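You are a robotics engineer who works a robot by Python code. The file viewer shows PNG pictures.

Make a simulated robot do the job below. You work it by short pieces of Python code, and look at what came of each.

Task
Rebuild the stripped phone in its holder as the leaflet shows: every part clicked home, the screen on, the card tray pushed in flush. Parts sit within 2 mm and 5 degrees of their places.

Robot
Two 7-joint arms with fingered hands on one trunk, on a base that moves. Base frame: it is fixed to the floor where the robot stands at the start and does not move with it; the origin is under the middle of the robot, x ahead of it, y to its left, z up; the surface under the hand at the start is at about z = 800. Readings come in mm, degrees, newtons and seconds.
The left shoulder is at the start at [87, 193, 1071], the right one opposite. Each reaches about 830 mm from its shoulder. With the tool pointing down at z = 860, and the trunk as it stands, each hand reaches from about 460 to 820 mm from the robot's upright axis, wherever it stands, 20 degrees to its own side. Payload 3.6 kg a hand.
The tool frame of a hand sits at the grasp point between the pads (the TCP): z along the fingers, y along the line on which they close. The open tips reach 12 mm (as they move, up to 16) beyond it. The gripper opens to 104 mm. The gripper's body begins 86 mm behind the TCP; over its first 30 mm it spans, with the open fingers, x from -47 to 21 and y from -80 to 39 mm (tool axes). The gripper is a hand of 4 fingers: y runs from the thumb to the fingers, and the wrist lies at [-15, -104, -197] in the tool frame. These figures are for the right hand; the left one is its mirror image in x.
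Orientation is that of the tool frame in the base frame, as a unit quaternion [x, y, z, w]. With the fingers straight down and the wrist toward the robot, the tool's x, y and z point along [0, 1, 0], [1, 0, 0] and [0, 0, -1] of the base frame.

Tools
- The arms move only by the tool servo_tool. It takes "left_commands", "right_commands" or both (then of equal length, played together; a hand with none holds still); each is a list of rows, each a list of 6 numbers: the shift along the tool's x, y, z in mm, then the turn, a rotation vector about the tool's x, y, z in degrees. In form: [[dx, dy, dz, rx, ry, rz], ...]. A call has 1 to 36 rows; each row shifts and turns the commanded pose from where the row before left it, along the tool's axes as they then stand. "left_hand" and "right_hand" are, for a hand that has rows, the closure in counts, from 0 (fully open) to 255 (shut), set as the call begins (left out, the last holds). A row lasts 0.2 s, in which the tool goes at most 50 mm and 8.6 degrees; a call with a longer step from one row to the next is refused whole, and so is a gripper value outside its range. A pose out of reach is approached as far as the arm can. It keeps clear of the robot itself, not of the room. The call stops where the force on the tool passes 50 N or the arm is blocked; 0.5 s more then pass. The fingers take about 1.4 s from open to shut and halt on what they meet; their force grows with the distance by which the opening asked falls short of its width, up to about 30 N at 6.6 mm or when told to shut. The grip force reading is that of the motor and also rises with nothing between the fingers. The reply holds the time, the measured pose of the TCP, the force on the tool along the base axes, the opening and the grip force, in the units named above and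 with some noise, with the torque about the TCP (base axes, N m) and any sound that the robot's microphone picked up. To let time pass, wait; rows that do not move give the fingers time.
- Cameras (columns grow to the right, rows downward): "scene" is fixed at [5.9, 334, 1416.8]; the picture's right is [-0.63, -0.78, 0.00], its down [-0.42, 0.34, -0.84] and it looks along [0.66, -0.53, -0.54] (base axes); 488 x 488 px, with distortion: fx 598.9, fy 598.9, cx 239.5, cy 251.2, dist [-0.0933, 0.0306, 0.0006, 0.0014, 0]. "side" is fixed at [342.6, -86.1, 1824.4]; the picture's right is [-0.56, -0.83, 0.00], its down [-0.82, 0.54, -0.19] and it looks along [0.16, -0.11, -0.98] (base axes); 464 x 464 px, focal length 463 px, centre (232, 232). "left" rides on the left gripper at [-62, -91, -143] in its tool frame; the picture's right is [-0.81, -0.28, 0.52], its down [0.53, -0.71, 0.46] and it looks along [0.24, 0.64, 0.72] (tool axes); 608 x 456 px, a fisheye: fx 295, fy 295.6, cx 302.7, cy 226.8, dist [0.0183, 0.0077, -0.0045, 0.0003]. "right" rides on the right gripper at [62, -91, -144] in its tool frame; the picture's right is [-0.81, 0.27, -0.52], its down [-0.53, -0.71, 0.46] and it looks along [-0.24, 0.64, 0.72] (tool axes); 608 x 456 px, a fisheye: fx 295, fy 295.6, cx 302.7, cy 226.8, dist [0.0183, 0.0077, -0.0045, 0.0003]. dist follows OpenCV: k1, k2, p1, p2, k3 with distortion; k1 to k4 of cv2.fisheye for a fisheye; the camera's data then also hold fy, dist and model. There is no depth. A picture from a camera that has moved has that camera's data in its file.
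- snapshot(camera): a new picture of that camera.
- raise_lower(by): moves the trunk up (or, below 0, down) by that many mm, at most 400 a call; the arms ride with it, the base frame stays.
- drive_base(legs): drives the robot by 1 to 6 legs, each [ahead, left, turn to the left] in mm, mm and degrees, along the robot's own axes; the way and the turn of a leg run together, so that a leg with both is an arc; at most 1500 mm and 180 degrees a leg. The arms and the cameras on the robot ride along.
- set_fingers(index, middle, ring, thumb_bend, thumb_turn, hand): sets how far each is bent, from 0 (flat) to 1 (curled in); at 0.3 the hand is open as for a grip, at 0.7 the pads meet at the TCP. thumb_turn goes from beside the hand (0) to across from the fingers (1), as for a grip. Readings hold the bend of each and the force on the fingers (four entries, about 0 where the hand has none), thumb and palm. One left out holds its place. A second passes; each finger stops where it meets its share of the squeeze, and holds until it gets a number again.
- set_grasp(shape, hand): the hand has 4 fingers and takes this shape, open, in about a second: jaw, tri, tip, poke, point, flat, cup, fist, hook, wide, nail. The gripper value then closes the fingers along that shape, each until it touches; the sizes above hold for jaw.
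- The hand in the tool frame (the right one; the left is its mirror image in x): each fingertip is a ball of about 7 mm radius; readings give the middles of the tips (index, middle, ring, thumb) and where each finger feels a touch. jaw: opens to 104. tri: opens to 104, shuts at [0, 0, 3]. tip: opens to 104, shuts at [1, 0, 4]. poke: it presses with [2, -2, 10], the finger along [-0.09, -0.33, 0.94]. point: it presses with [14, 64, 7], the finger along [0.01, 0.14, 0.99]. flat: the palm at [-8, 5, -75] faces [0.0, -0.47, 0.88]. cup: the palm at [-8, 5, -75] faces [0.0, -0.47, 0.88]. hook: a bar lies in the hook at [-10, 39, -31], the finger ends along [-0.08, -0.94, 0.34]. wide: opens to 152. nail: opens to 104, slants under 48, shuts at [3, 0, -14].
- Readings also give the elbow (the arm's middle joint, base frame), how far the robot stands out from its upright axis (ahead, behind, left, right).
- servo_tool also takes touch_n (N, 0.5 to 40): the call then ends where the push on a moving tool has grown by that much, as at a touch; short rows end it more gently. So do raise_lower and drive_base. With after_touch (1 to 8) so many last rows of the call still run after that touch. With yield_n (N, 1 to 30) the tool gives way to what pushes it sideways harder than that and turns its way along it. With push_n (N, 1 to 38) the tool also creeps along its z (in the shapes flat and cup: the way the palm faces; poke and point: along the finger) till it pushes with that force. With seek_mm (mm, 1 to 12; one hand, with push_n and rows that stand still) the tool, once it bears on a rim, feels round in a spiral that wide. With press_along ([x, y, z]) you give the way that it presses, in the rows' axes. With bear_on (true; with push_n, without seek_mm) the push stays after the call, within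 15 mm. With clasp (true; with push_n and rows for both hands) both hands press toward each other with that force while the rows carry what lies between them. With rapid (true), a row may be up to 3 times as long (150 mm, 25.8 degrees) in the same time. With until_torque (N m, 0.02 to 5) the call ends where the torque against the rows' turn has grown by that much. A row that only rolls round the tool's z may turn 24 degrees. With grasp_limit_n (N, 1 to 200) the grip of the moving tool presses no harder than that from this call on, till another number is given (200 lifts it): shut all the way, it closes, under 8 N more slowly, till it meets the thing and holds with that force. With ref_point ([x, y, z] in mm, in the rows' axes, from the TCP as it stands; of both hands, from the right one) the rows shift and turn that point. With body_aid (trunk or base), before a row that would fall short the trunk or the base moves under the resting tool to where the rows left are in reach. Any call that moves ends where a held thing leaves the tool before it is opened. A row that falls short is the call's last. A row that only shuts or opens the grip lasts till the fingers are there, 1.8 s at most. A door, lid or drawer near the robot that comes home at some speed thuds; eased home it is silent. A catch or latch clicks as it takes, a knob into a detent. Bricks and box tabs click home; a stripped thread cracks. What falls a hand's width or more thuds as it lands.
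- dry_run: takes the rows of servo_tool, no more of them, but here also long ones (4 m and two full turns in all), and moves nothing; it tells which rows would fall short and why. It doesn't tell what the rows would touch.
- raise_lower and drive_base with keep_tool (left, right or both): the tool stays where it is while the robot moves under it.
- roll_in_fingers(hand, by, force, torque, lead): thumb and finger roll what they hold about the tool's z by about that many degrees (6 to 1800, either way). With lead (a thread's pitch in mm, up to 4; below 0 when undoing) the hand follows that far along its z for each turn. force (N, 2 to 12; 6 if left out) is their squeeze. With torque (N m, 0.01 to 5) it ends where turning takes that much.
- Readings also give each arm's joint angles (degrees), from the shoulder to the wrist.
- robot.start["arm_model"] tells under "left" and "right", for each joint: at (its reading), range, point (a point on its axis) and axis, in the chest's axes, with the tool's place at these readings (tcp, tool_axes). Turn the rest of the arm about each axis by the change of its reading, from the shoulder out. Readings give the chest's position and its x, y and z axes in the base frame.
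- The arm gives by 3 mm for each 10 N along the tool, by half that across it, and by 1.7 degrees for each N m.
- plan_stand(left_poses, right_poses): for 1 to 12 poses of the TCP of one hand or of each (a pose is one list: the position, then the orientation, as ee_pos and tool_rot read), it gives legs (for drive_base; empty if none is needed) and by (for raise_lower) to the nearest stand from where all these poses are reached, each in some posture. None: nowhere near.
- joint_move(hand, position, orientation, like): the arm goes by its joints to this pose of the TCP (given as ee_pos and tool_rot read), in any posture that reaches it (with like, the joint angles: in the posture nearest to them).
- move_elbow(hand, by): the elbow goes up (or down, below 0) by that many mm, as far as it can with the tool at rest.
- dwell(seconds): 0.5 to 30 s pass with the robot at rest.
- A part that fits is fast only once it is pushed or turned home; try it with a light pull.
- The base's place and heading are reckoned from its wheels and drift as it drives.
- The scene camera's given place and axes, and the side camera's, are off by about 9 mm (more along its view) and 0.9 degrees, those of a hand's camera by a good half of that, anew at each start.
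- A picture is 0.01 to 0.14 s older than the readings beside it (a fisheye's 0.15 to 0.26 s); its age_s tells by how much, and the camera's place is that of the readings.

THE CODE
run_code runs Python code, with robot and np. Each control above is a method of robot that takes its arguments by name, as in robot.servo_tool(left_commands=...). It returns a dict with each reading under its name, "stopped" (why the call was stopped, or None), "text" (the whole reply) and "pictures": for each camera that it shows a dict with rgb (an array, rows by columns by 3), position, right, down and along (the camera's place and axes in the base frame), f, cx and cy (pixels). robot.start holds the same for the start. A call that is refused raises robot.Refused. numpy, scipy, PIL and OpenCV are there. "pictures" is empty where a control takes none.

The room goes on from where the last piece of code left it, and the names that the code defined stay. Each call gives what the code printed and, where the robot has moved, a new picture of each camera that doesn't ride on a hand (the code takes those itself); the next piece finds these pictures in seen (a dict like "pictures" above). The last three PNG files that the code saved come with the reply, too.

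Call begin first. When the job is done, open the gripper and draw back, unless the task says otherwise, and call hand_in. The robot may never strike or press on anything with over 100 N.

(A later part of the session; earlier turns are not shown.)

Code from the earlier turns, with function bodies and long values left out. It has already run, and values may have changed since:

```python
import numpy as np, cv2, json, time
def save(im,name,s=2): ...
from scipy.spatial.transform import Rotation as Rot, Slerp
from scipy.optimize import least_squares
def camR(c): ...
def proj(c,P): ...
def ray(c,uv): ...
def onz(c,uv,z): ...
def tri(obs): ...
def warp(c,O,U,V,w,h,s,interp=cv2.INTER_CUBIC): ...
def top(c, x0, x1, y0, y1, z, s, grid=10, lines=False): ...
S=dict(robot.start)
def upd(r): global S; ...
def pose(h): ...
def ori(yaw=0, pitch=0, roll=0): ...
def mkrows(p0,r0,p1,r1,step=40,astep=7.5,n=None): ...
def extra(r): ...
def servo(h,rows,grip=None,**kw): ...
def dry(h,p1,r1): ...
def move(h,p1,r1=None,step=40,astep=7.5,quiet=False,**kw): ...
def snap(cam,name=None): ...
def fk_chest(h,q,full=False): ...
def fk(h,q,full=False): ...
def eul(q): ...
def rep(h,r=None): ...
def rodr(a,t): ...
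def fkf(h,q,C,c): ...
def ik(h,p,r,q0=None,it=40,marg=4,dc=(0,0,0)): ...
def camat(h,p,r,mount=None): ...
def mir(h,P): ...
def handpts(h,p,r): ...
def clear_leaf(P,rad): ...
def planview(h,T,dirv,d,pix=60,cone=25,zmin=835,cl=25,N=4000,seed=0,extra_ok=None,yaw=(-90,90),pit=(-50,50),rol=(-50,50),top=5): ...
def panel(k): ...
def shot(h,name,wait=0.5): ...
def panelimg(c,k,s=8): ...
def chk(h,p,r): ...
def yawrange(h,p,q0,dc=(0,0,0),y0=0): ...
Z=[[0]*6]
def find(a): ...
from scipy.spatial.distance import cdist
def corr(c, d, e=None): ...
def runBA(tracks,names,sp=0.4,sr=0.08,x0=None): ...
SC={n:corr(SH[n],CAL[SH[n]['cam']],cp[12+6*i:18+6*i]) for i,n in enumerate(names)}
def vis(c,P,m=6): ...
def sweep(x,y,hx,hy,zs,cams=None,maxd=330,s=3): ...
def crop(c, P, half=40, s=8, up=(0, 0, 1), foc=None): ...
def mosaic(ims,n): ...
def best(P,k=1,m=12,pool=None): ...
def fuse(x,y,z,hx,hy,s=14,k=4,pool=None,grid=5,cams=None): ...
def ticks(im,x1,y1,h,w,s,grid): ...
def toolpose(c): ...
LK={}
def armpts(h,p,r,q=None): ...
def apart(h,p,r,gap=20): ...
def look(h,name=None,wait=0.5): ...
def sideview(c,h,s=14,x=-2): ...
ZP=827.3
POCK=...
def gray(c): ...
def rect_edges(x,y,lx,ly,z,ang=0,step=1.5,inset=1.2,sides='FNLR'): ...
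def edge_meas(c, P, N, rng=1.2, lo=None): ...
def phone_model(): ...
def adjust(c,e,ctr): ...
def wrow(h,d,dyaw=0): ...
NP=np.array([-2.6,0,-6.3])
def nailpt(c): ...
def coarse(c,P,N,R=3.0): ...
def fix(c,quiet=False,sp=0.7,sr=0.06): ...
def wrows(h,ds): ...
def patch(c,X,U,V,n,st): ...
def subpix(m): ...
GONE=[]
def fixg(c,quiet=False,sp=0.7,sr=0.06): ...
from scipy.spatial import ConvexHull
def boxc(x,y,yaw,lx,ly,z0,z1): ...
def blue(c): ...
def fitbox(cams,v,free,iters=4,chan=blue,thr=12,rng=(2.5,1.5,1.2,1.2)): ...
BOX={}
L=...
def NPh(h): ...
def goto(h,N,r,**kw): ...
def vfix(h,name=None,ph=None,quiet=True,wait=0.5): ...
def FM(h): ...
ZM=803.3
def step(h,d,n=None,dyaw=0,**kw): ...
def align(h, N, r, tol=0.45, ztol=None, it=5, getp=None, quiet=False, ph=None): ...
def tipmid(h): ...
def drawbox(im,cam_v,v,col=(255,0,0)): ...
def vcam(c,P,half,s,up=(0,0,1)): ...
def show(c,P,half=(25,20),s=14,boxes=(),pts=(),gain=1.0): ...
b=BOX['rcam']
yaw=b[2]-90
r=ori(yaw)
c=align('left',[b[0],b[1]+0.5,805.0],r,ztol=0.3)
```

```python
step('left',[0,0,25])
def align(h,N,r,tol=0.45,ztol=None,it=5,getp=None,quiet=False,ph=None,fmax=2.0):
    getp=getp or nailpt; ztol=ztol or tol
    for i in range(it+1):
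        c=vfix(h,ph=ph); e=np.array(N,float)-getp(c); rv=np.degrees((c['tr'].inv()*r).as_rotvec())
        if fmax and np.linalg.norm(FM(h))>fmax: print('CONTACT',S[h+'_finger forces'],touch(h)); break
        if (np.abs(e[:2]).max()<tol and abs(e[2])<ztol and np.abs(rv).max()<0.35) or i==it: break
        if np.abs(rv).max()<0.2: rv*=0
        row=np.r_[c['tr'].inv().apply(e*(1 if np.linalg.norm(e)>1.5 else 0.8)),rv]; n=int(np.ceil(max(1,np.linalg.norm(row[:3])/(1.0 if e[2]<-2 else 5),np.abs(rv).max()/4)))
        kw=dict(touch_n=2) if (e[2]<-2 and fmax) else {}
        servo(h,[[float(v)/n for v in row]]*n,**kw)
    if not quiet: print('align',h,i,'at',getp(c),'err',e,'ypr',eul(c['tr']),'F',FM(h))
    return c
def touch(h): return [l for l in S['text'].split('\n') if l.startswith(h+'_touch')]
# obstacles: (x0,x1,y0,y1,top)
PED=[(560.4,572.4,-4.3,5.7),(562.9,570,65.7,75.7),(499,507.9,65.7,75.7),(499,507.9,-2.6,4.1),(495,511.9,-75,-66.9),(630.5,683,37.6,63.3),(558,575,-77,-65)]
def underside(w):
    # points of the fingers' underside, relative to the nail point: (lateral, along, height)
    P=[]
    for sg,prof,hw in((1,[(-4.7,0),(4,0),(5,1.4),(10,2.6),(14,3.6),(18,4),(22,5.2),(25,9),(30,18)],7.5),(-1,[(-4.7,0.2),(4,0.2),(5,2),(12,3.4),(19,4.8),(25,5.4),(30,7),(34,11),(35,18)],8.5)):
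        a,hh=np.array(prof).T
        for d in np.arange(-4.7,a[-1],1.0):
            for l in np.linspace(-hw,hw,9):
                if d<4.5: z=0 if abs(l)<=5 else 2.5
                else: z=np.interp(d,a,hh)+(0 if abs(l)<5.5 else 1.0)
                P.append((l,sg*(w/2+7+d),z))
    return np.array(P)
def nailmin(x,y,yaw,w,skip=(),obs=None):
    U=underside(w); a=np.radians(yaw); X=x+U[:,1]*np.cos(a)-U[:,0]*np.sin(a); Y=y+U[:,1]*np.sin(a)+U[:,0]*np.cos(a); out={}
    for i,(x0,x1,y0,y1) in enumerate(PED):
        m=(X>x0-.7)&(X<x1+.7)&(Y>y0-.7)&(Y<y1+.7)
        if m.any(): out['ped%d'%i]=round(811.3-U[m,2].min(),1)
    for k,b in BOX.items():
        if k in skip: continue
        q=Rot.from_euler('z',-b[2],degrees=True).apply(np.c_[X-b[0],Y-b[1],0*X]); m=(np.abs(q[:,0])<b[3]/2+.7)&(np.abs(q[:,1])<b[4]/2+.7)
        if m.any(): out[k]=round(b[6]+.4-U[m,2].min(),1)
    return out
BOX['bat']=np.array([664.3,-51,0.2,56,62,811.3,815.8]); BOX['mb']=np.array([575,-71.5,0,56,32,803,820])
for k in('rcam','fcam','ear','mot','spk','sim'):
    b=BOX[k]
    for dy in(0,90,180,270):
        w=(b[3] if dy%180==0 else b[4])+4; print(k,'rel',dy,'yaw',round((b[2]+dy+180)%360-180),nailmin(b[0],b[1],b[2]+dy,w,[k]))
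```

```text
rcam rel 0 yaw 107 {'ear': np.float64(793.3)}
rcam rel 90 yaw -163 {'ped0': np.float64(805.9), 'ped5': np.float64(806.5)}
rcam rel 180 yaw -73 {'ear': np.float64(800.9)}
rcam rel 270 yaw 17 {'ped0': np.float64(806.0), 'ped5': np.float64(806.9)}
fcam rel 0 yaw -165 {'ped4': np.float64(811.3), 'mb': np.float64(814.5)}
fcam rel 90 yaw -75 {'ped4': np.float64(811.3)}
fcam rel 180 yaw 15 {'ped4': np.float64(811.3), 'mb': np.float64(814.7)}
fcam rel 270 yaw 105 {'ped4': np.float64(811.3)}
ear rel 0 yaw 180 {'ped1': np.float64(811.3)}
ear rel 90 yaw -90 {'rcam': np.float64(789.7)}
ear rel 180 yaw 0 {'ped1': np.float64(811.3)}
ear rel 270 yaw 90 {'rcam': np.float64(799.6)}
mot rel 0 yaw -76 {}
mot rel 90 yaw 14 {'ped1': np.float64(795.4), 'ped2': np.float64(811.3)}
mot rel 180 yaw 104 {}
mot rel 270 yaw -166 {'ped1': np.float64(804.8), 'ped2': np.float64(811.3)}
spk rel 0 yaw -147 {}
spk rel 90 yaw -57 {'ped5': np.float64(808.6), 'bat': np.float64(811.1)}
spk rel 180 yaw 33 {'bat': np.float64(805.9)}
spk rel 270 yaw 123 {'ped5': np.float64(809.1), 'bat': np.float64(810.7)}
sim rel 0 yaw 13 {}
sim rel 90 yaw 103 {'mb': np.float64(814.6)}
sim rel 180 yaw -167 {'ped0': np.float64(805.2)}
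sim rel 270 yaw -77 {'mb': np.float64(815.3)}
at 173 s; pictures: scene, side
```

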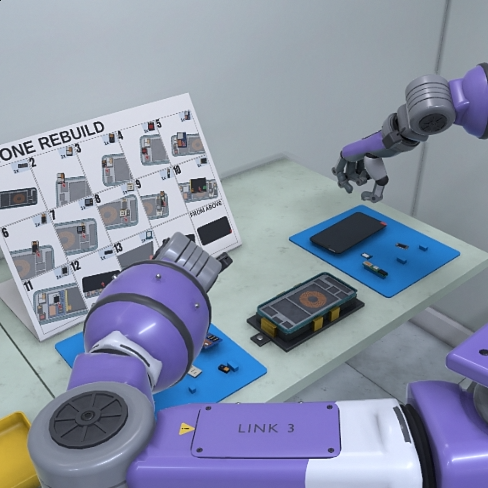

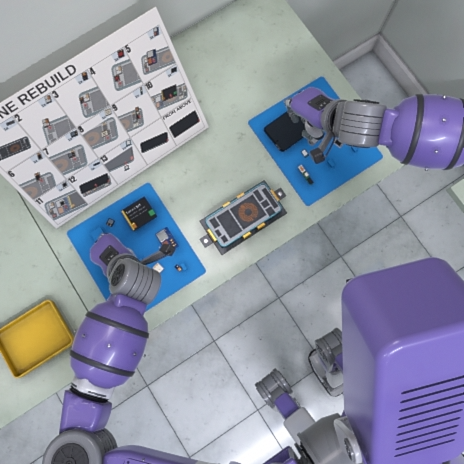

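```python
b=BOX['rcam']; r=ori(b[2])
servo('left',Z*2,grip=180)
print(dry('left',[b[0],b[1],825],r))
goto('left',[b[0],b[1],832],r)
goto('left',[b[0],b[1],814],r)
c=align('left',[b[0],b[1],812],r,tol=0.7)
c=align('left',[b[0],b[1],805.0],r,tol=0.6,ztol=0.35)
print(S['left_fingertips'],S['left_finger forces'],S['left_joint angles'])
save(show(c,[b[0],b[1],807],(30,25),16,[(boxc(b[0],b[1],b[2],23,14,ZM,807.5),(255,0,0))]),'a.png',1)
```

```text
every row is in reach
left fingertips at the last pose, as now bent (base frame): [[594.0, 44.0, 839.0], [591.0, 16.0, 873.0], [577.0, 9.0, 882.0], [608.0, 0.0, 841.0]]
left t 176.5 p [595.2  22.2 825.3] ypr [107.5  -0.5   0.2] F [0.5, 0.0, 0.6] w 30.2 g 0.1 stop None ["left joints allow a turn about the tool's z of: [240.0, -40.0]"]
left t 177.1 p [596.6  23.5 807.4] ypr [107.5   0.2   0.1] F [0.1, -0.2, 0.0] w 30.2 g 0.1 stop None ["left joints allow a turn about the tool's z of: [240.0, -40.0]"]
align left 1 at [597.78  23.81 812.3 ] err [-0.19  0.11 -0.3 ] ypr [107.4    0.22   0.07] F [ 0.15 -0.26 -0.08]
align left 5 at [597.61  23.65 804.75] err [-0.02  0.27  0.25] ypr [107.39   0.07   0.49] F [-0.05  0.43  0.15]
[[-2.3, 22.0, -13.2], [7.8, -4.4, -46.5], [24.6, -6.2, -56.1], [-1.8, -24.3, -15.8]] [0.0, 0.0, 0.0, 0.1, 0.1, 0.0] [126.6, 21.5, -109.4, 64.9, 81.4, -106.3, 148.6]
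at 186 s; pictures: scene, side, a.png
```

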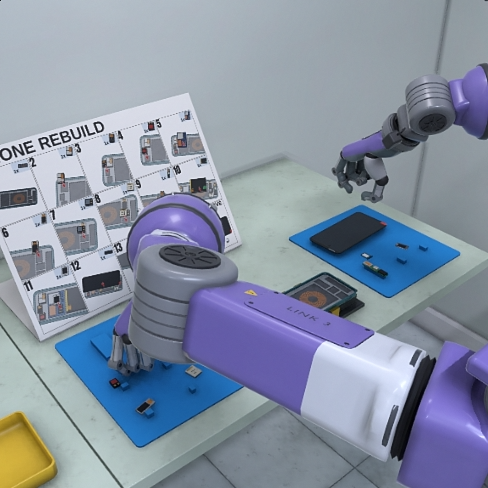

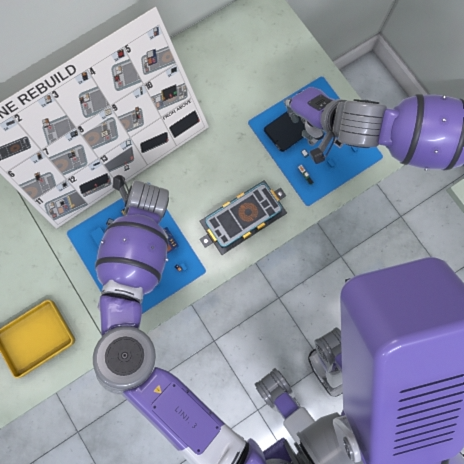

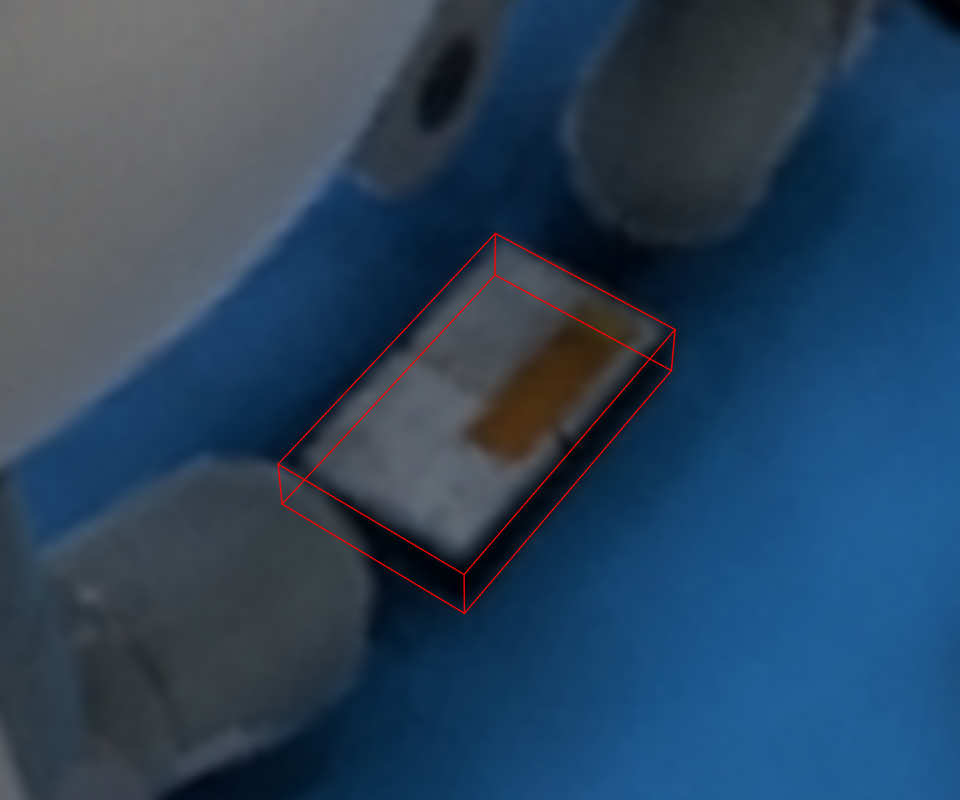

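```python
LK['g0']=c
r=servo('left',Z*3,grip=255,grasp_limit_n=5); rep('left',r); print(S['left_fingertips'],S['left_finger forces'],touch('left'))
GONE.append(np.array([b[0],b[1],18]))
c=vfix('left','g1',quiet=False); print(nailpt(c),FM('left'),S['left_fingertips'],S['left_finger forces'],touch('left'))
save(show(c,[b[0],b[1],807],(30,25),16,[(boxc(b[0],b[1],b[2],23,14,ZM,807.5),(255,0,0))],gain=1.4),'a.png',1)
```

```text
left t 187.2 p [595.7  22.3 799.2] ypr [107.2   0.1   0.5] F [-0.3, -0.1, 1.1] w 17.2 g 5.0 stop None ["left joints allow a turn about the tool's z of: [130.0, -40.0]"]
[[-3.3, 16.4, -13.0], [8.2, -4.3, -53.1], [25.1, -6.5, -60.8], [-2.9, -19.0, -14.7]] [6.8, 0.1, 0.0, 0.0, 7.5, 0.1] ['left_touch: [[0.3, 10.5, -7.8], -, -, [0.0, -12.2, -8.2]]']
fixg left [-0.48  0.45 -0.34  0.01 -0.03  0.08] n 24 med px 0.19
[597.6   23.31 805.11] [-0.47 -0.33  0.87] [[-3.3, 16.4, -13.0], [8.7, -2.5, -56.3], [25.3, -5.9, -62.6], [-2.9, -19.0, -14.7]] [6.8, 0.1, 0.0, 0.0, 7.4, 0.0] ['left_touch: [[-0.6, 10.5, -8.4], -, -, [-0.3, -12.3, -7.7]]']
at 188 s; pictures: scene, side, a.png
```

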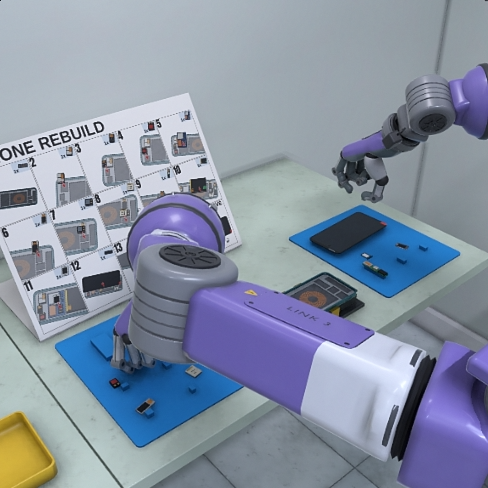

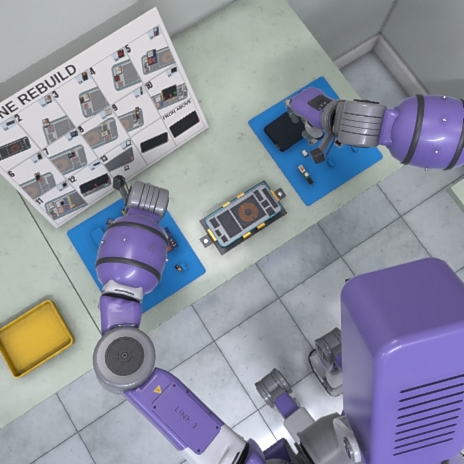

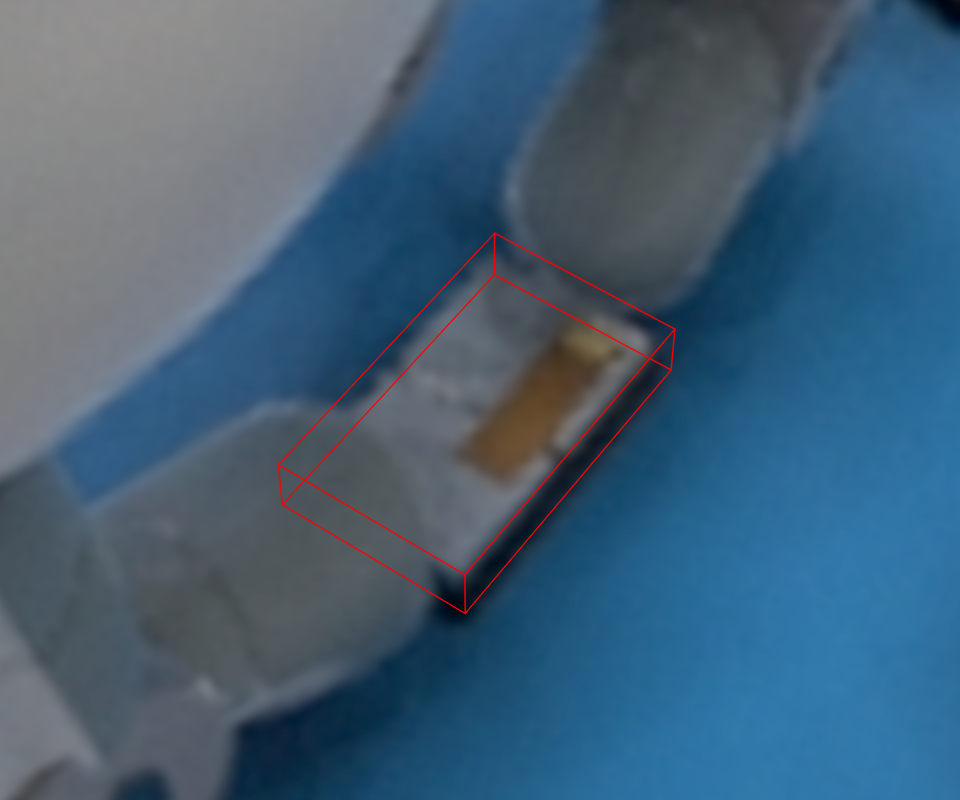

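```python
def tocam_tool(c,T):  # world pose (p,r) of something -> tool frame
    return c['tr'].inv().apply(T[0]-c['tp']), c['tr'].inv()*T[1]
def toworld(c,T): return c['tp']+c['tr'].apply(T[0]), c['tr']*T[1]
def pbox(T,lx,ly,h):
    return T[0]+T[1].apply([[a*lx/2,b*ly/2,z] for z in(0,-h) for a,b in((1,1),(1,-1),(-1,-1),(-1,1))])
r=step('left',[0,0,6],n=4); c=vfix('left','g2'); print(nailpt(c),S['left_fingertips'],S['left_finger forces'],touch('left'))
Tg=tocam_tool(LK['g1'],(np.array([b[0],b[1],807.5]),Rot.from_euler('z',b[2],degrees=True))); Tg=(Tg[0]+[0,-1.3,0],Tg[1])
T=toworld(c,Tg); ims=[show(c,T[0],(22,20),16,[(pbox(T,23,14,4.2),(255,0,0))],gain=1.4)]
r=step('left',[0,0,50],n=7); c=vfix('left','g3'); print(nailpt(c),S['left_fingertips'],S['left_finger forces'],touch('left'))
T=toworld(c,Tg); ims.append(show(c,T[0],(22,20),16,[(pbox(T,23,14,4.2),(255,0,0))],gain=1.4))
save(np.hstack(ims),'a.png',1)
```

```text
[597.64  23.84 811.44] [[-3.3, 16.4, -13.0], [8.5, -3.3, -57.1], [24.8, -4.9, -64.0], [-2.9, -19.0, -14.7]] [6.3, 0.1, 0.0, 0.0, 6.4, 0.0] ['left_touch: [[0.6, 11.2, -7.9], -, -, [1.0, -11.5, -7.2]]']
[597.27  22.9  861.98] [[-3.3, 16.4, -13.0], [8.5, -3.3, -57.1], [24.8, -4.9, -64.0], [-2.9, -19.0, -14.7]] [6.3, 0.0, 0.1, 0.1, 6.4, 0.0] ['left_touch: [[0.2, 10.8, -7.4], -, -, [1.2, -12.8, -7.5]]']
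at 192 s; pictures: scene, side, a.png
```

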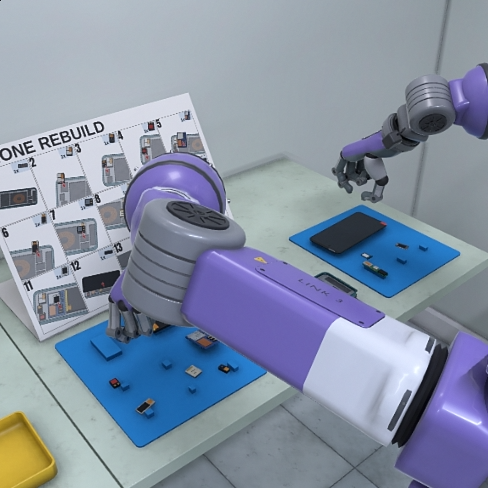

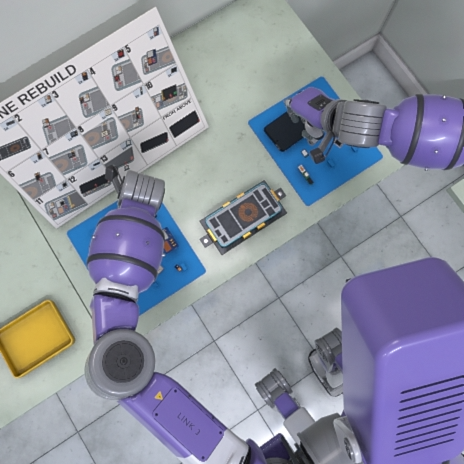

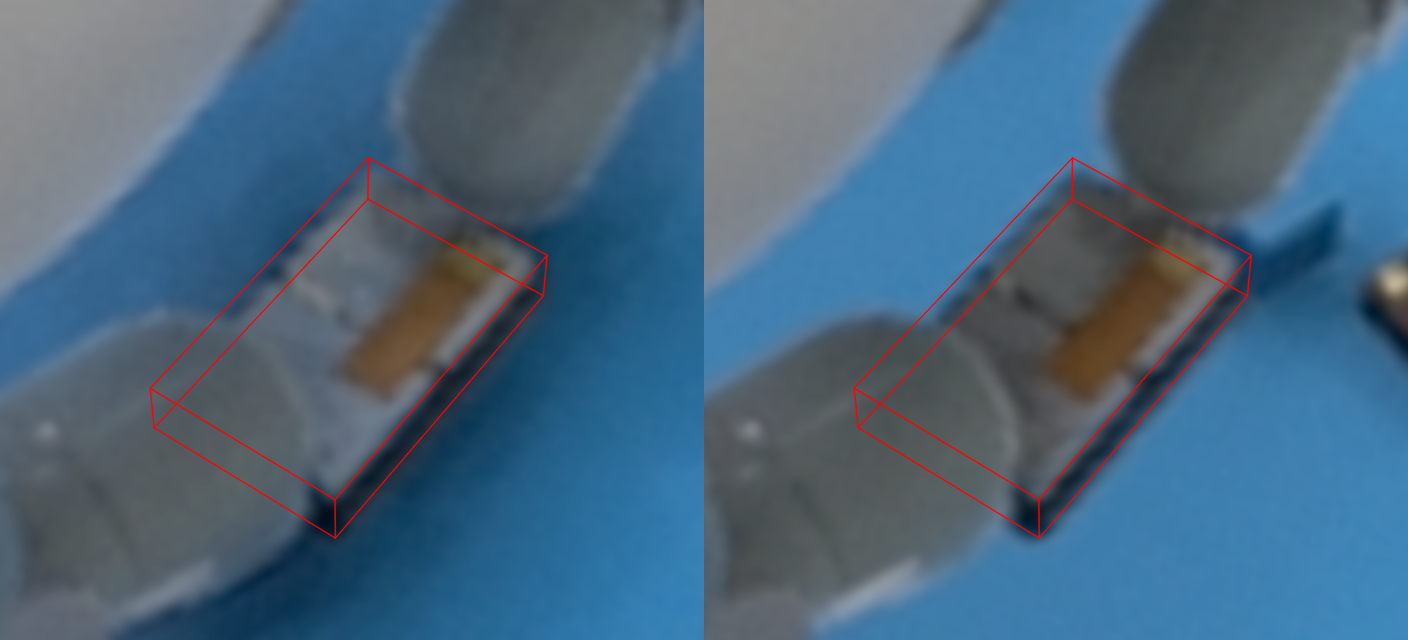

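```python
goto('left',[590,-20,865],ori(0),step=25,astep=6)
pk=POCK['rcam']
goto('left',[pk[0]+1.3,pk[1],850],ori(0),step=25)
print(S['left_finger forces'],S['left_joint angles'])
pl=np.array([547,-177,826.]); rl=ori(0)
for d in(140,170,200):
    print(d); V=planview('right',[546,-180,830],[0,0.85,-0.5],d,cone=30,N=15000,extra_ok=apart('left',pl,rl,20),zmin=838,pix=40,top=4,yaw=(-90,120))
```

```text
left t 195.7 p [589.5 -16.7 856. ] ypr [0.3 0.2 0.2] F [1.1, 0.5, 0.6] w 17.1 g 5.2 stop None ["left joints allow a turn about the tool's z of: [150.0, -160.0]"]
left t 197.6 p [ 548.5 -176.2  844.9] ypr [-0.  -0.1 -0.2] F [-0.6, 0.0, -0.3] w 17.1 g 5.0 stop None ["left joints allow a turn about the tool's z of: [50.0, -120.0]"]
[6.1, 0.1, 0.0, 0.1, 6.2, 0.1] [141.6, 24.6, -115.5, 110.5, 59.0, -66.7, 96.5]
140
[ 675.51 -251.7   890.22] [ 62.  35. -40.] [ 63. 104.] 22 [-60. 137.  76. 103. -17. -31.  75.]
[ 677.93 -188.01  908.91] [ 83.  27. -44.] [ 53. 145.] 15 [-59. 143.  81.  93.  15.  -9.  34.]
[ 674.39 -198.01  909.76] [ 81.  22. -49.] [ 71. 122.] 19 [-61. 142.  84.  99.  16. -20.  26.]
170
[ 680.78 -253.    881.16] [ 54.  26. -20.] [ 46. 163.] 17 [-50. 140.  70.  94.  32. -17.  48.]
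[ 665.61 -242.57  898.39] [32. 45.  7.] [ 44. 317.] 22 [-58. 134.  73.  99. -35. -20. 129.]
[ 678.07 -200.02  902.36] [46. 46. 12.] [ 48. 343.] 12 [-60. 143.  76.  80.  41.  16.  54.]
[ 689.61 -231.27  886.85] [ 71.  23. -29.] [ 65. 123.] 11 [-55. 142.  77.  88.  70. -13.  -7.]
200
[ 657.23 -291.68  856.48] [32.  5. -2.] [ 61. 198.] 25 [-58. 141.  89.  88.  72. -48.  23.]
[ 659.6  -286.43  876.79] [27. 17.  1.] [ 45. 247.] 26 [-45. 138.  69.  97.  54. -31.  54.]
[ 664.07 -286.01  881.74] [36. 22. -5.] [ 43. 213.] 21 [-46. 136.  69.  98.  47. -24.  51.]
[ 673.6  -308.53  862.08] [ 46.  12. -16.] [66. 97.] 15 [-42. 141.  63.  92.  66. -26.  22.]
at 198 s; pictures: scene, side
```

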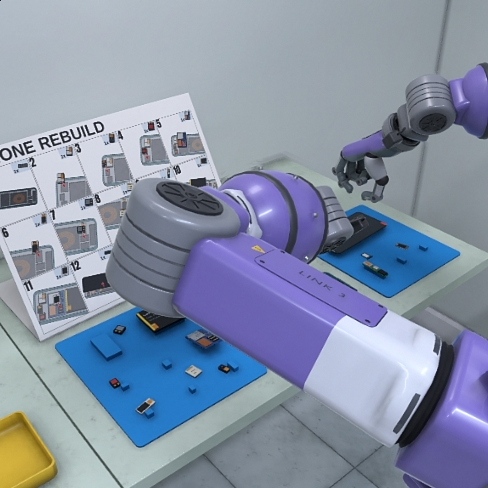

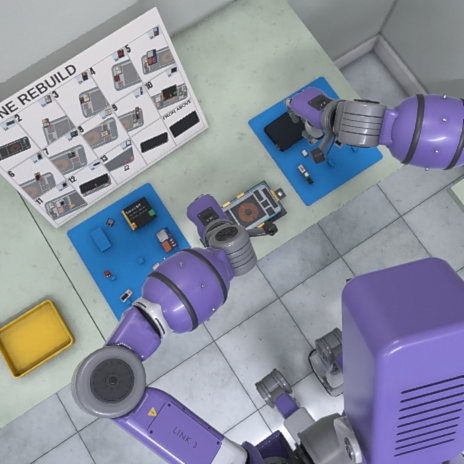

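```python
def pathclear(h,p1,r1):
    o='left' if h=='right' else 'right'; A,ra=armpts(o,*pose(o)); p0,r0=pose(h); m=1e9
    for s in np.linspace(0,1,8):
        B,rb=armpts(h,p0+(np.array(p1)-p0)*s,r0*Rot.from_rotvec((r0.inv()*r1).as_rotvec()*s)); m=min(m,(cdist(A,B)-ra[:,None]-rb[None]).min())
    return round(m),chk(h,p1,r1),dry(h,p1,r1).split('\n')[0]
pr,rr=np.array([680,-258,881.]),ori(54,26,-20)
pc=pathclear('right',pr,rr); print(pc)
if pc[0]>15 and pc[1][0]>20 and pc[1][1]>835 and pc[2].startswith('every'):
    move('right',pr,rr)
    cr_=vfix('right','o1',ph=True,quiet=False); c=vfix('left','h1',quiet=False); T=toworld(c,Tg); print(T[0],cr_['position']-T[0])
    save(np.hstack([show(x,T[0]-[0,0,5],(25,25),15,[(pbox(T,23,14,4.2),(255,0,0))],gain=1.4) for x in(c,cr_)]),'a.png',1); save(cr_['rgb'],'r.png')
```

```text
(31, (69, 843), 'every row is in reach')
right t 200.2 p [ 680.  -259.4  882.6] ypr [ 54.   26.  -20.1] F [-0.6, -0.4, 0.1] w 22.6 g 0.1 stop None ["right joints allow a turn about the tool's z of: [50.0, -10.0]"]
fix right [-0.08 -0.2  -0.4   0.    0.03  0.07] n 239 100 mad 0.037
fix left [ 0.05 -0.09 -0.62 -0.06 -0.03  0.02] n 534 222 mad 0.045
[ 547.28 -178.68  853.21] [ -36.98 -128.65   91.19]
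at 201 s; pictures: scene, side, a.png, r.png
```

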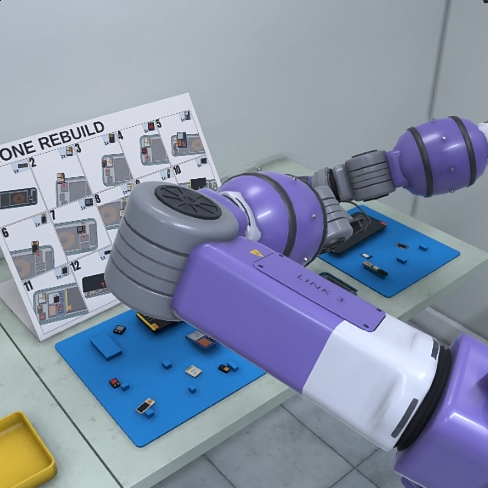

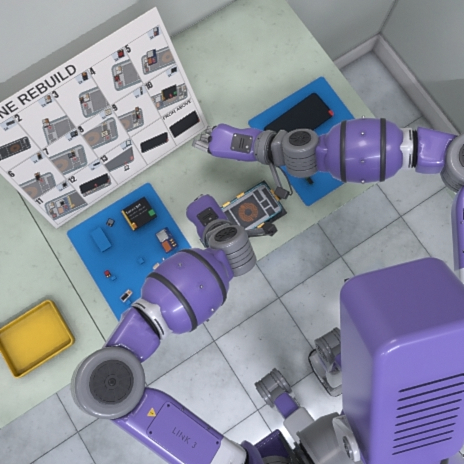

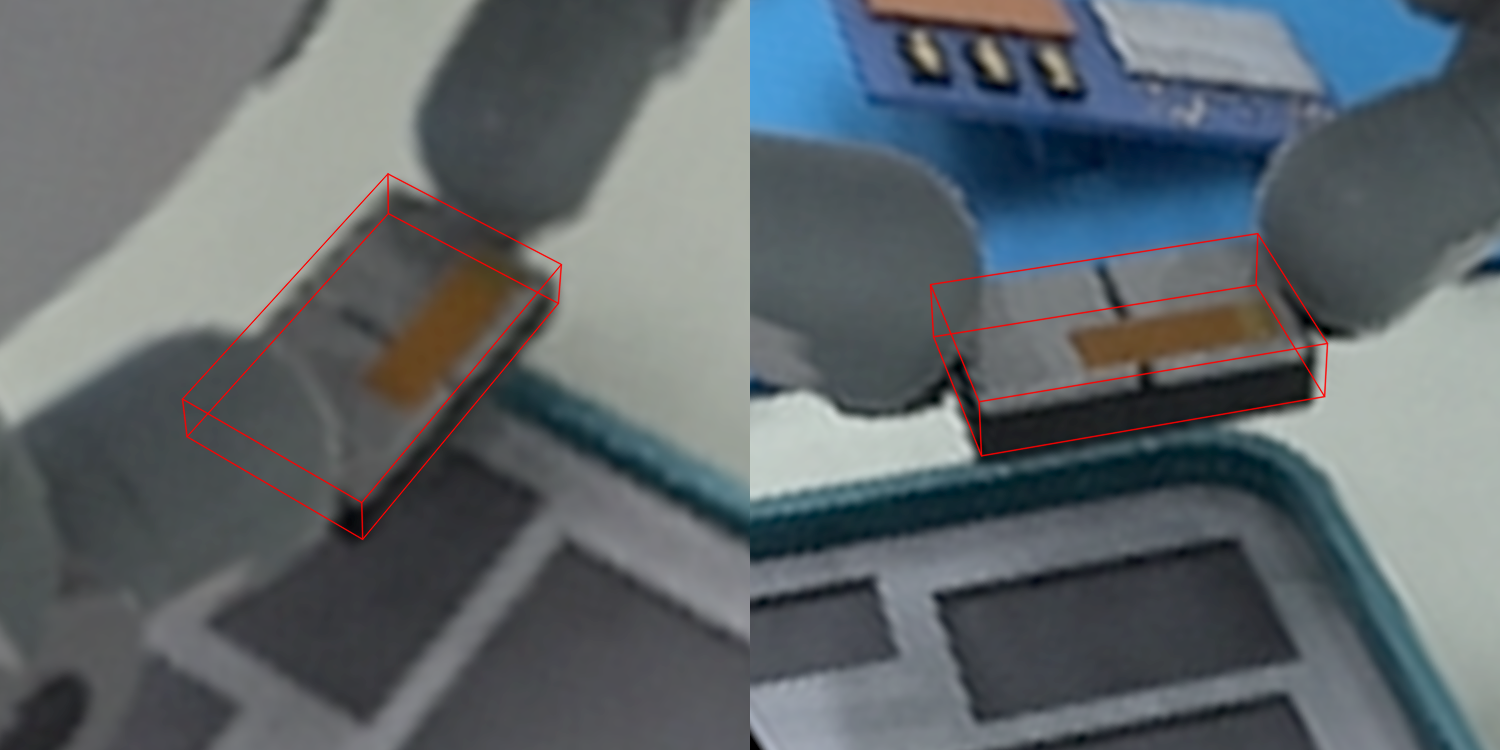

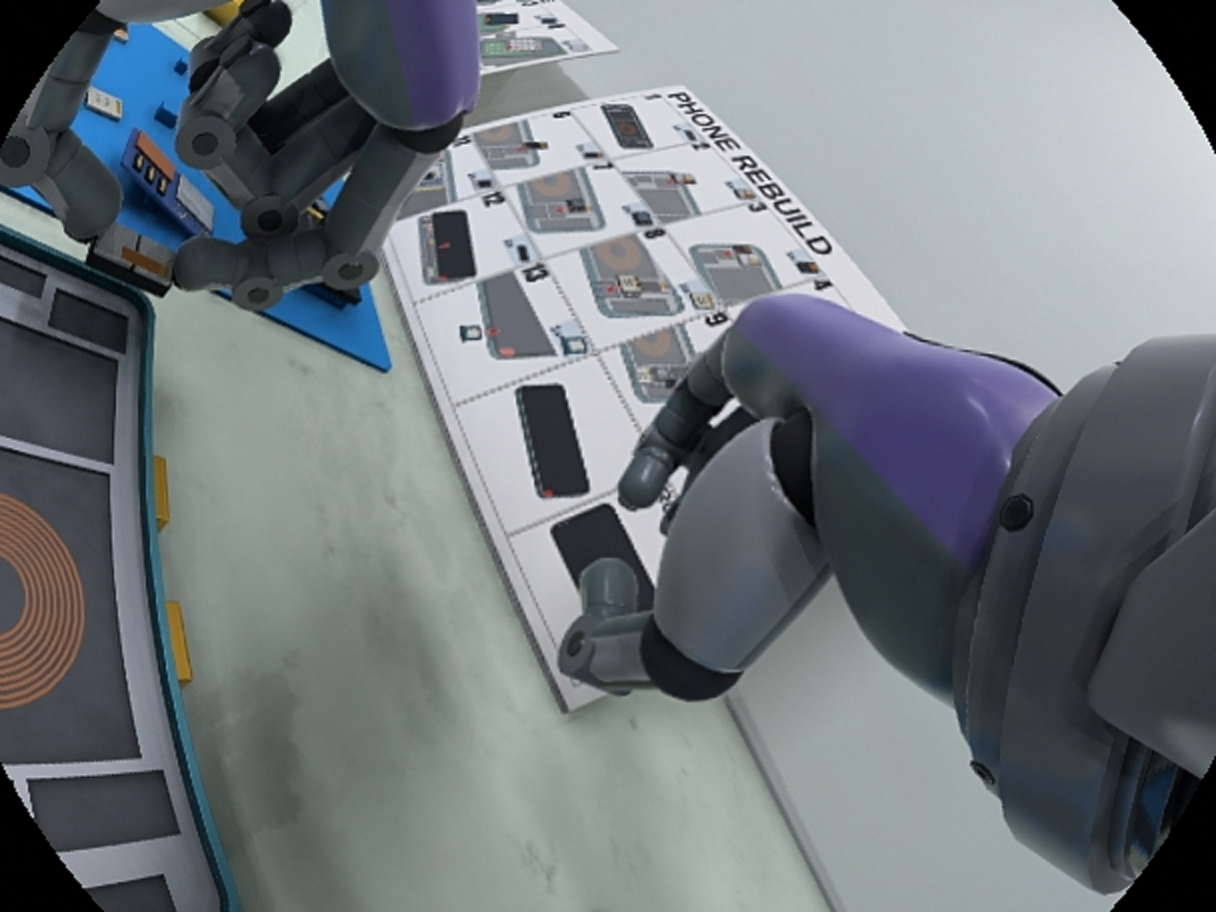

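```python
def fingerballs(h,c=None):
    # spheres (world) covering index and thumb ends
    t=np.array(S[h+'_fingertips']); p,r=(c['tp'],c['tr']) if c is not None else pose(h); B=[]
    for tip,kn,rad in((t[0],np.array([0,18,-5.]),(7.6,8)),(t[3],np.array([0,-25,-7.]),(8.6,10))):
        for s in np.linspace(0,1,5): B.append(np.r_[p+r.apply(tip+kn*s),rad[0]+(rad[1]-rad[0])*s])
        for dx in(-3,3): B.append(np.r_[p+r.apply([tip[0]+dx,tip[1]-np.sign(kn[1])*2,-8]),3])
    return np.array(B)
def occluded(c,P,balls):
    if balls is None or len(balls)==0: return np.zeros(len(P),bool)
    d=P-c['position']; D=np.linalg.norm(d,axis=1); d=d/D[:,None]; o=balls[:,:3]-c['position']; t=d@o.T
    return ((np.sqrt(np.maximum((o*o).sum(1)[None]-t*t,0))<balls[None,:,3]+0.6)).any(1)
def rgbf(c):
    if 'rf' not in c: c['rf']=np.sqrt(cv2.GaussianBlur(c['rgb'].astype(np.float32),(0,0),0.4)*255)
    return c['rf']
def pert(T,x): return T[0]+x[:3], Rot.from_rotvec(np.radians(x[3:]))*T[1]
def fitpose(cams,T,dims,balls=None,sig=(3,3,2,4,4,6),rngs=(2.5,1.5,1.0,1.0),thr=10,quiet=False,Hfree=False):
    x=np.zeros(7); sig=np.r_[sig,0.5 if Hfree else 1e-3]
    bx=lambda x:pbox(pert(T,x[:6]),dims[0],dims[1],dims[2]+x[6])
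    for rng in rngs:
        obs=[]; C8=bx(x)
        for c in cams:
            uv=proj(c,C8); hv=ConvexHull(uv).vertices; ctr=uv.mean(0)
            for a,b_ in zip(hv,np.roll(hv,-1)):
                d=uv[b_]-uv[a]; Ld=np.linalg.norm(d)
                if Ld<3.5: continue
                n=np.array([d[1],-d[0]])/Ld; n*=np.sign(n@(uv[a]-ctr)); ss=np.linspace(1.3/Ld,1-1.3/Ld,max(2,int(Ld/1.5))); ts=np.arange(-rng,rng+.01,0.05)
                P=C8[a]+ss[:,None]*(C8[b_]-C8[a]); p0=proj(c,P); Q=p0[:,None]+n*ts[None,:,None]
                f=lambda Q:cv2.remap(rgbf(c),Q[...,0].astype(np.float32),Q[...,1].astype(np.float32),cv2.INTER_CUBIC)
                g=np.linalg.norm(f(Q+n*0.6)-f(Q-n*0.6),axis=2); k=g.argmax(1); ok=(g.max(1)>thr)&(k>0)&(k<len(ts)-1)&~occluded(c,P,balls)
                if ok.any(): obs.append((c,a,b_,ss[ok],n,(p0+n*ts[k][:,None])[ok]))
        def res(x,raw=False):
            C8=bx(x); r=np.concatenate([(proj(c,C8[a]+ss[:,None]*(C8[b_]-C8[a]))-q)@n for c,a,b_,ss,n,q in obs])
            if raw: return r
            r=r/(0.3*rng); return np.r_[np.sign(r)*np.sqrt(np.log1p(r*r))*rng*0.8,x/sig]
        x=least_squares(res,x+1e-5).x
    Tn=pert(T,x[:6]); r=res(x,True)
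    if not quiet: print('fit',Tn[0],'ypr',Tn[1].as_euler('ZYX',degrees=True),'dx',x,'n',len(r),'mad',np.median(np.abs(r)).round(2))
    return Tn
T0=(T[0]+[-0.6,0,-0.4],T[1]); dims=(23,14,3.9)
T1=fitpose([c,cr_],T0,dims,fingerballs('left',c),Hfree=True)
save(np.hstack([show(x,T[0]-[0,0,2],(18,15),22,[(pbox(T1,*dims),(255,0,0))],gain=1.4) for x in(c,cr_)]),'a.png',1)
```

```text
fit [ 546.83 -179.58  852.87] ypr [2.63 1.38 7.26] dx [ 0.14 -0.9   0.06  8.    1.46  2.43 -0.63] n 95 mad 0.14
at 201 s; pictures: a.png
```

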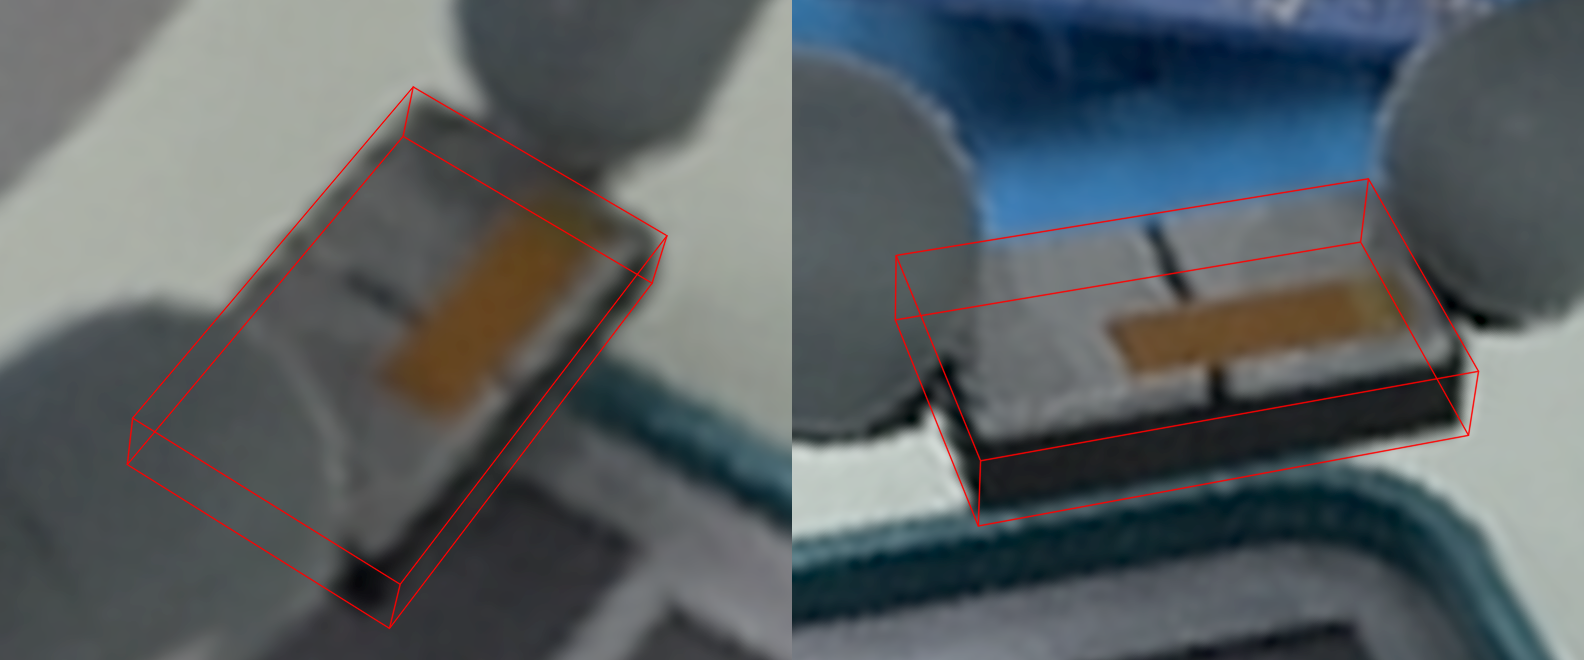

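```python
VC=[]
def multi(cams,P,half,s,boxes=(),gain=1.4,name='a.png',pts=(),cols=None):
    global VC
    VC=[(vcam(x,P,half,s),int(2*half[0]*s)*i) for i,x in enumerate(cams)]
    save(np.hstack([show(x,P,half,s,boxes,pts,gain) for x in cams]),name,1)
def corner(n,dims):  # e.g. 'FLt': far/near, left/right, top/bottom
    return np.array([(1 if n[0]=='F' else -1)*dims[0]/2,(1 if n[1]=='L' else -1)*dims[1]/2,0 if n[2]=='t' else -dims[2]])
def fitpts(T,dims,obs,sig=(3,3,2,2,2,6),w=4.0):
    def res(x):
        Tn=pert(T,x); r=[]
        for k,px in obs:
            i=max(j for j,(v,o) in enumerate(VC) if px[0]>=o); v,o=VC[i]; px=np.array([px[0]-o,px[1]],float)
            L=[corner(n,dims) for n in k.split('-')] if isinstance(k,str) else np.array(k,float).reshape(-1,3)
            uv=proj(v,Tn[0]+Tn[1].apply(L))
            if len(L)==1: r+=list(uv[0]-px)
            else: d=uv[1]-uv[0]; r.append((px-uv[0])@np.array([d[1],-d[0]])/np.linalg.norm(d))
        return np.r_[np.array(r)/w,x/np.array(sig)]
    s=least_squares(res,np.full(6,1e-4)); Tn=pert(T,s.x)
    print('fit',Tn[0],'ypr',Tn[1].as_euler('ZYX',degrees=True),'res px',(s.fun[:-6]*w).round(0)); return Tn
multi([c,cr_],T[0]-[0,0,2],(18,15),22)
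dims=(22.7,13.7,3.8)
T1=fitpts(T0,dims,[('FLt',(412,98)),('NRb',(368,612)),('FRb',(655,272)),('NRb',(972,522)),('FRb',(1461,422)),('FLt-NLt',(1000,247)),('FLt-NLt',(1340,193)),('FLt-NLt',(300,226)),('FLt-NLt',(235,300)),('FRt',(655,238))])
multi([c,cr_],T[0]-[0,0,2],(18,15),22,[(pbox(T1,*dims),(255,0,0))])
```

```text
fit [ 546.7  -178.95  852.49] ypr [-0.06 -0.97  1.36] res px [ 1. -3.  4.  9. -3.  7. -1. -7.  1.  1. -6. -1.  4.  5.  3. -7.]
at 201 s; pictures: a.png
```

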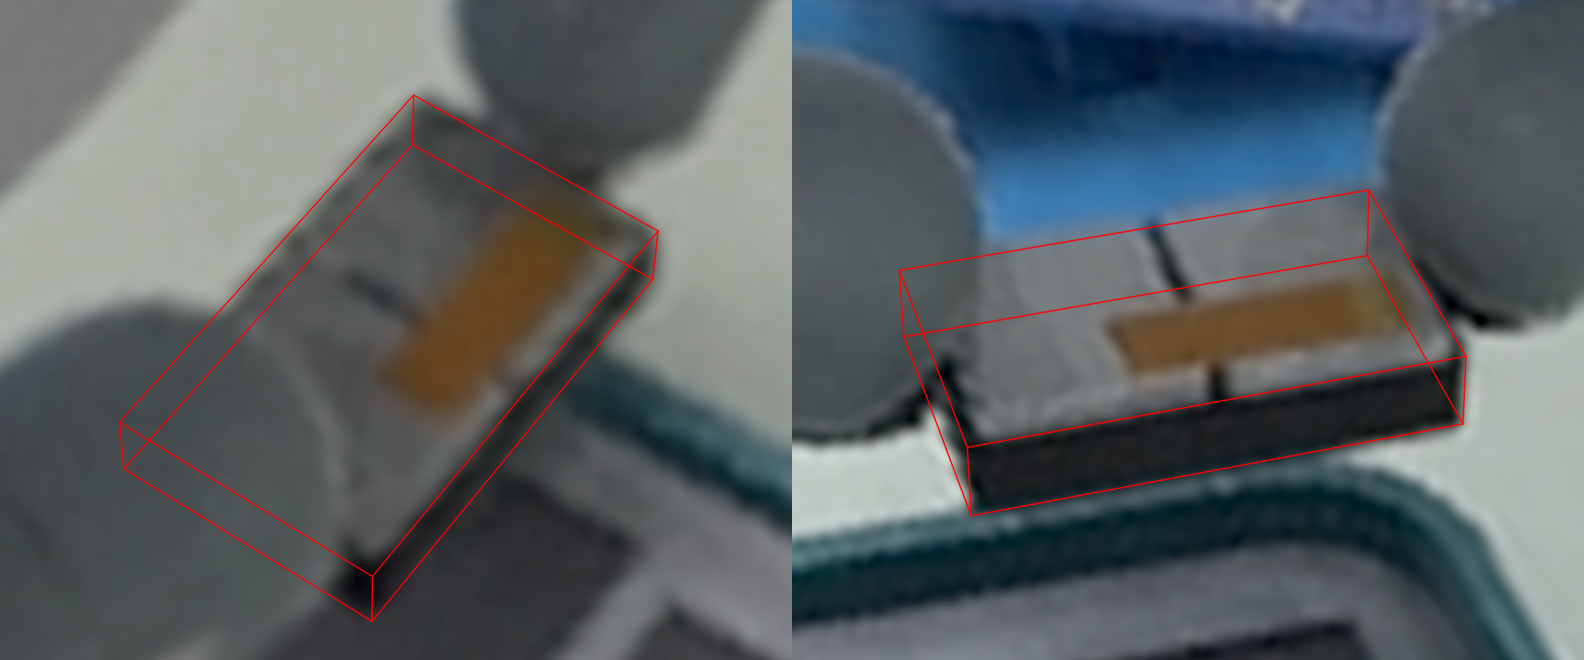

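```python
Tg=tocam_tool(c,T1); print(Tg[0],Tg[1].as_euler('ZYX',degrees=True))
getT=lambda c:toworld(c,Tg)[0]
rT=Rot.identity()*Tg[1].inv(); print(eul(rT))
c=align('left',[pk[0],pk[1],838],rT,tol=0.4,ztol=1,getp=getT)
r=servo('left',wrows('left',[[0,0,-0.5]]*16),touch_n=1.0); rep('left',r)
c=vfix('left'); cr_=vfix('right',ph=True); T=toworld(c,Tg); print(T[0],T[1].as_euler('ZYX',degrees=True),nailpt(c),FM('left'),S['left_finger forces'],touch('left'))
def pockbox(k): x,y,lx,ly=POCK[k]; return boxc(x,y,0,lx,ly,ZP,ZP)[:4]
multi([c,cr_],[pk[0],pk[1],829],(22,17),18,[(pbox(T,*dims),(255,0,0)),(pockbox('rcam'),(0,255,0))])
```

```text
[-3.03 -1.29 -7.97] [  90.04    1.03 -178.34]
[ 0.01 -1.03 -1.66]
align left 4 at [ 546.16 -179.83  838.  ] err [-0.06  0.03 -0.  ] ypr [-0.13 -0.91 -1.48] F [-0.07  0.26  0.05]
left t 211.7 p [ 547.4 -178.8  824.8] ypr [-0.2 -1.  -1.5] F [-0.2, 0.4, 1.1] w 17.1 g 4.9 stop stopped in row 12 (left hand): the force on the tool changed by as much as was asked; the commanded pose now lies on the row's line, as far along as the tool got ["left joints allow a turn about the tool's z of: [50.0, -120.0]", "stopped in row 12 (left hand): the force on the tool changed by as much as was asked; the commanded pose now lies on the row's line, as far along as the tool got"]
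[ 546.49 -181.13  833.38] [-0.16 -0.15  0.2 ] [ 547.76 -180.75  831.68] [0.48 0.35 0.74] [7.2, 0.0, 0.0, 0.1, 6.3, 0.0] ['left_touch: [[-0.2, 10.9, -7.8], -, -, [0.9, -11.9, -7.5]]']
at 213 s; pictures: scene, side, a.png
```

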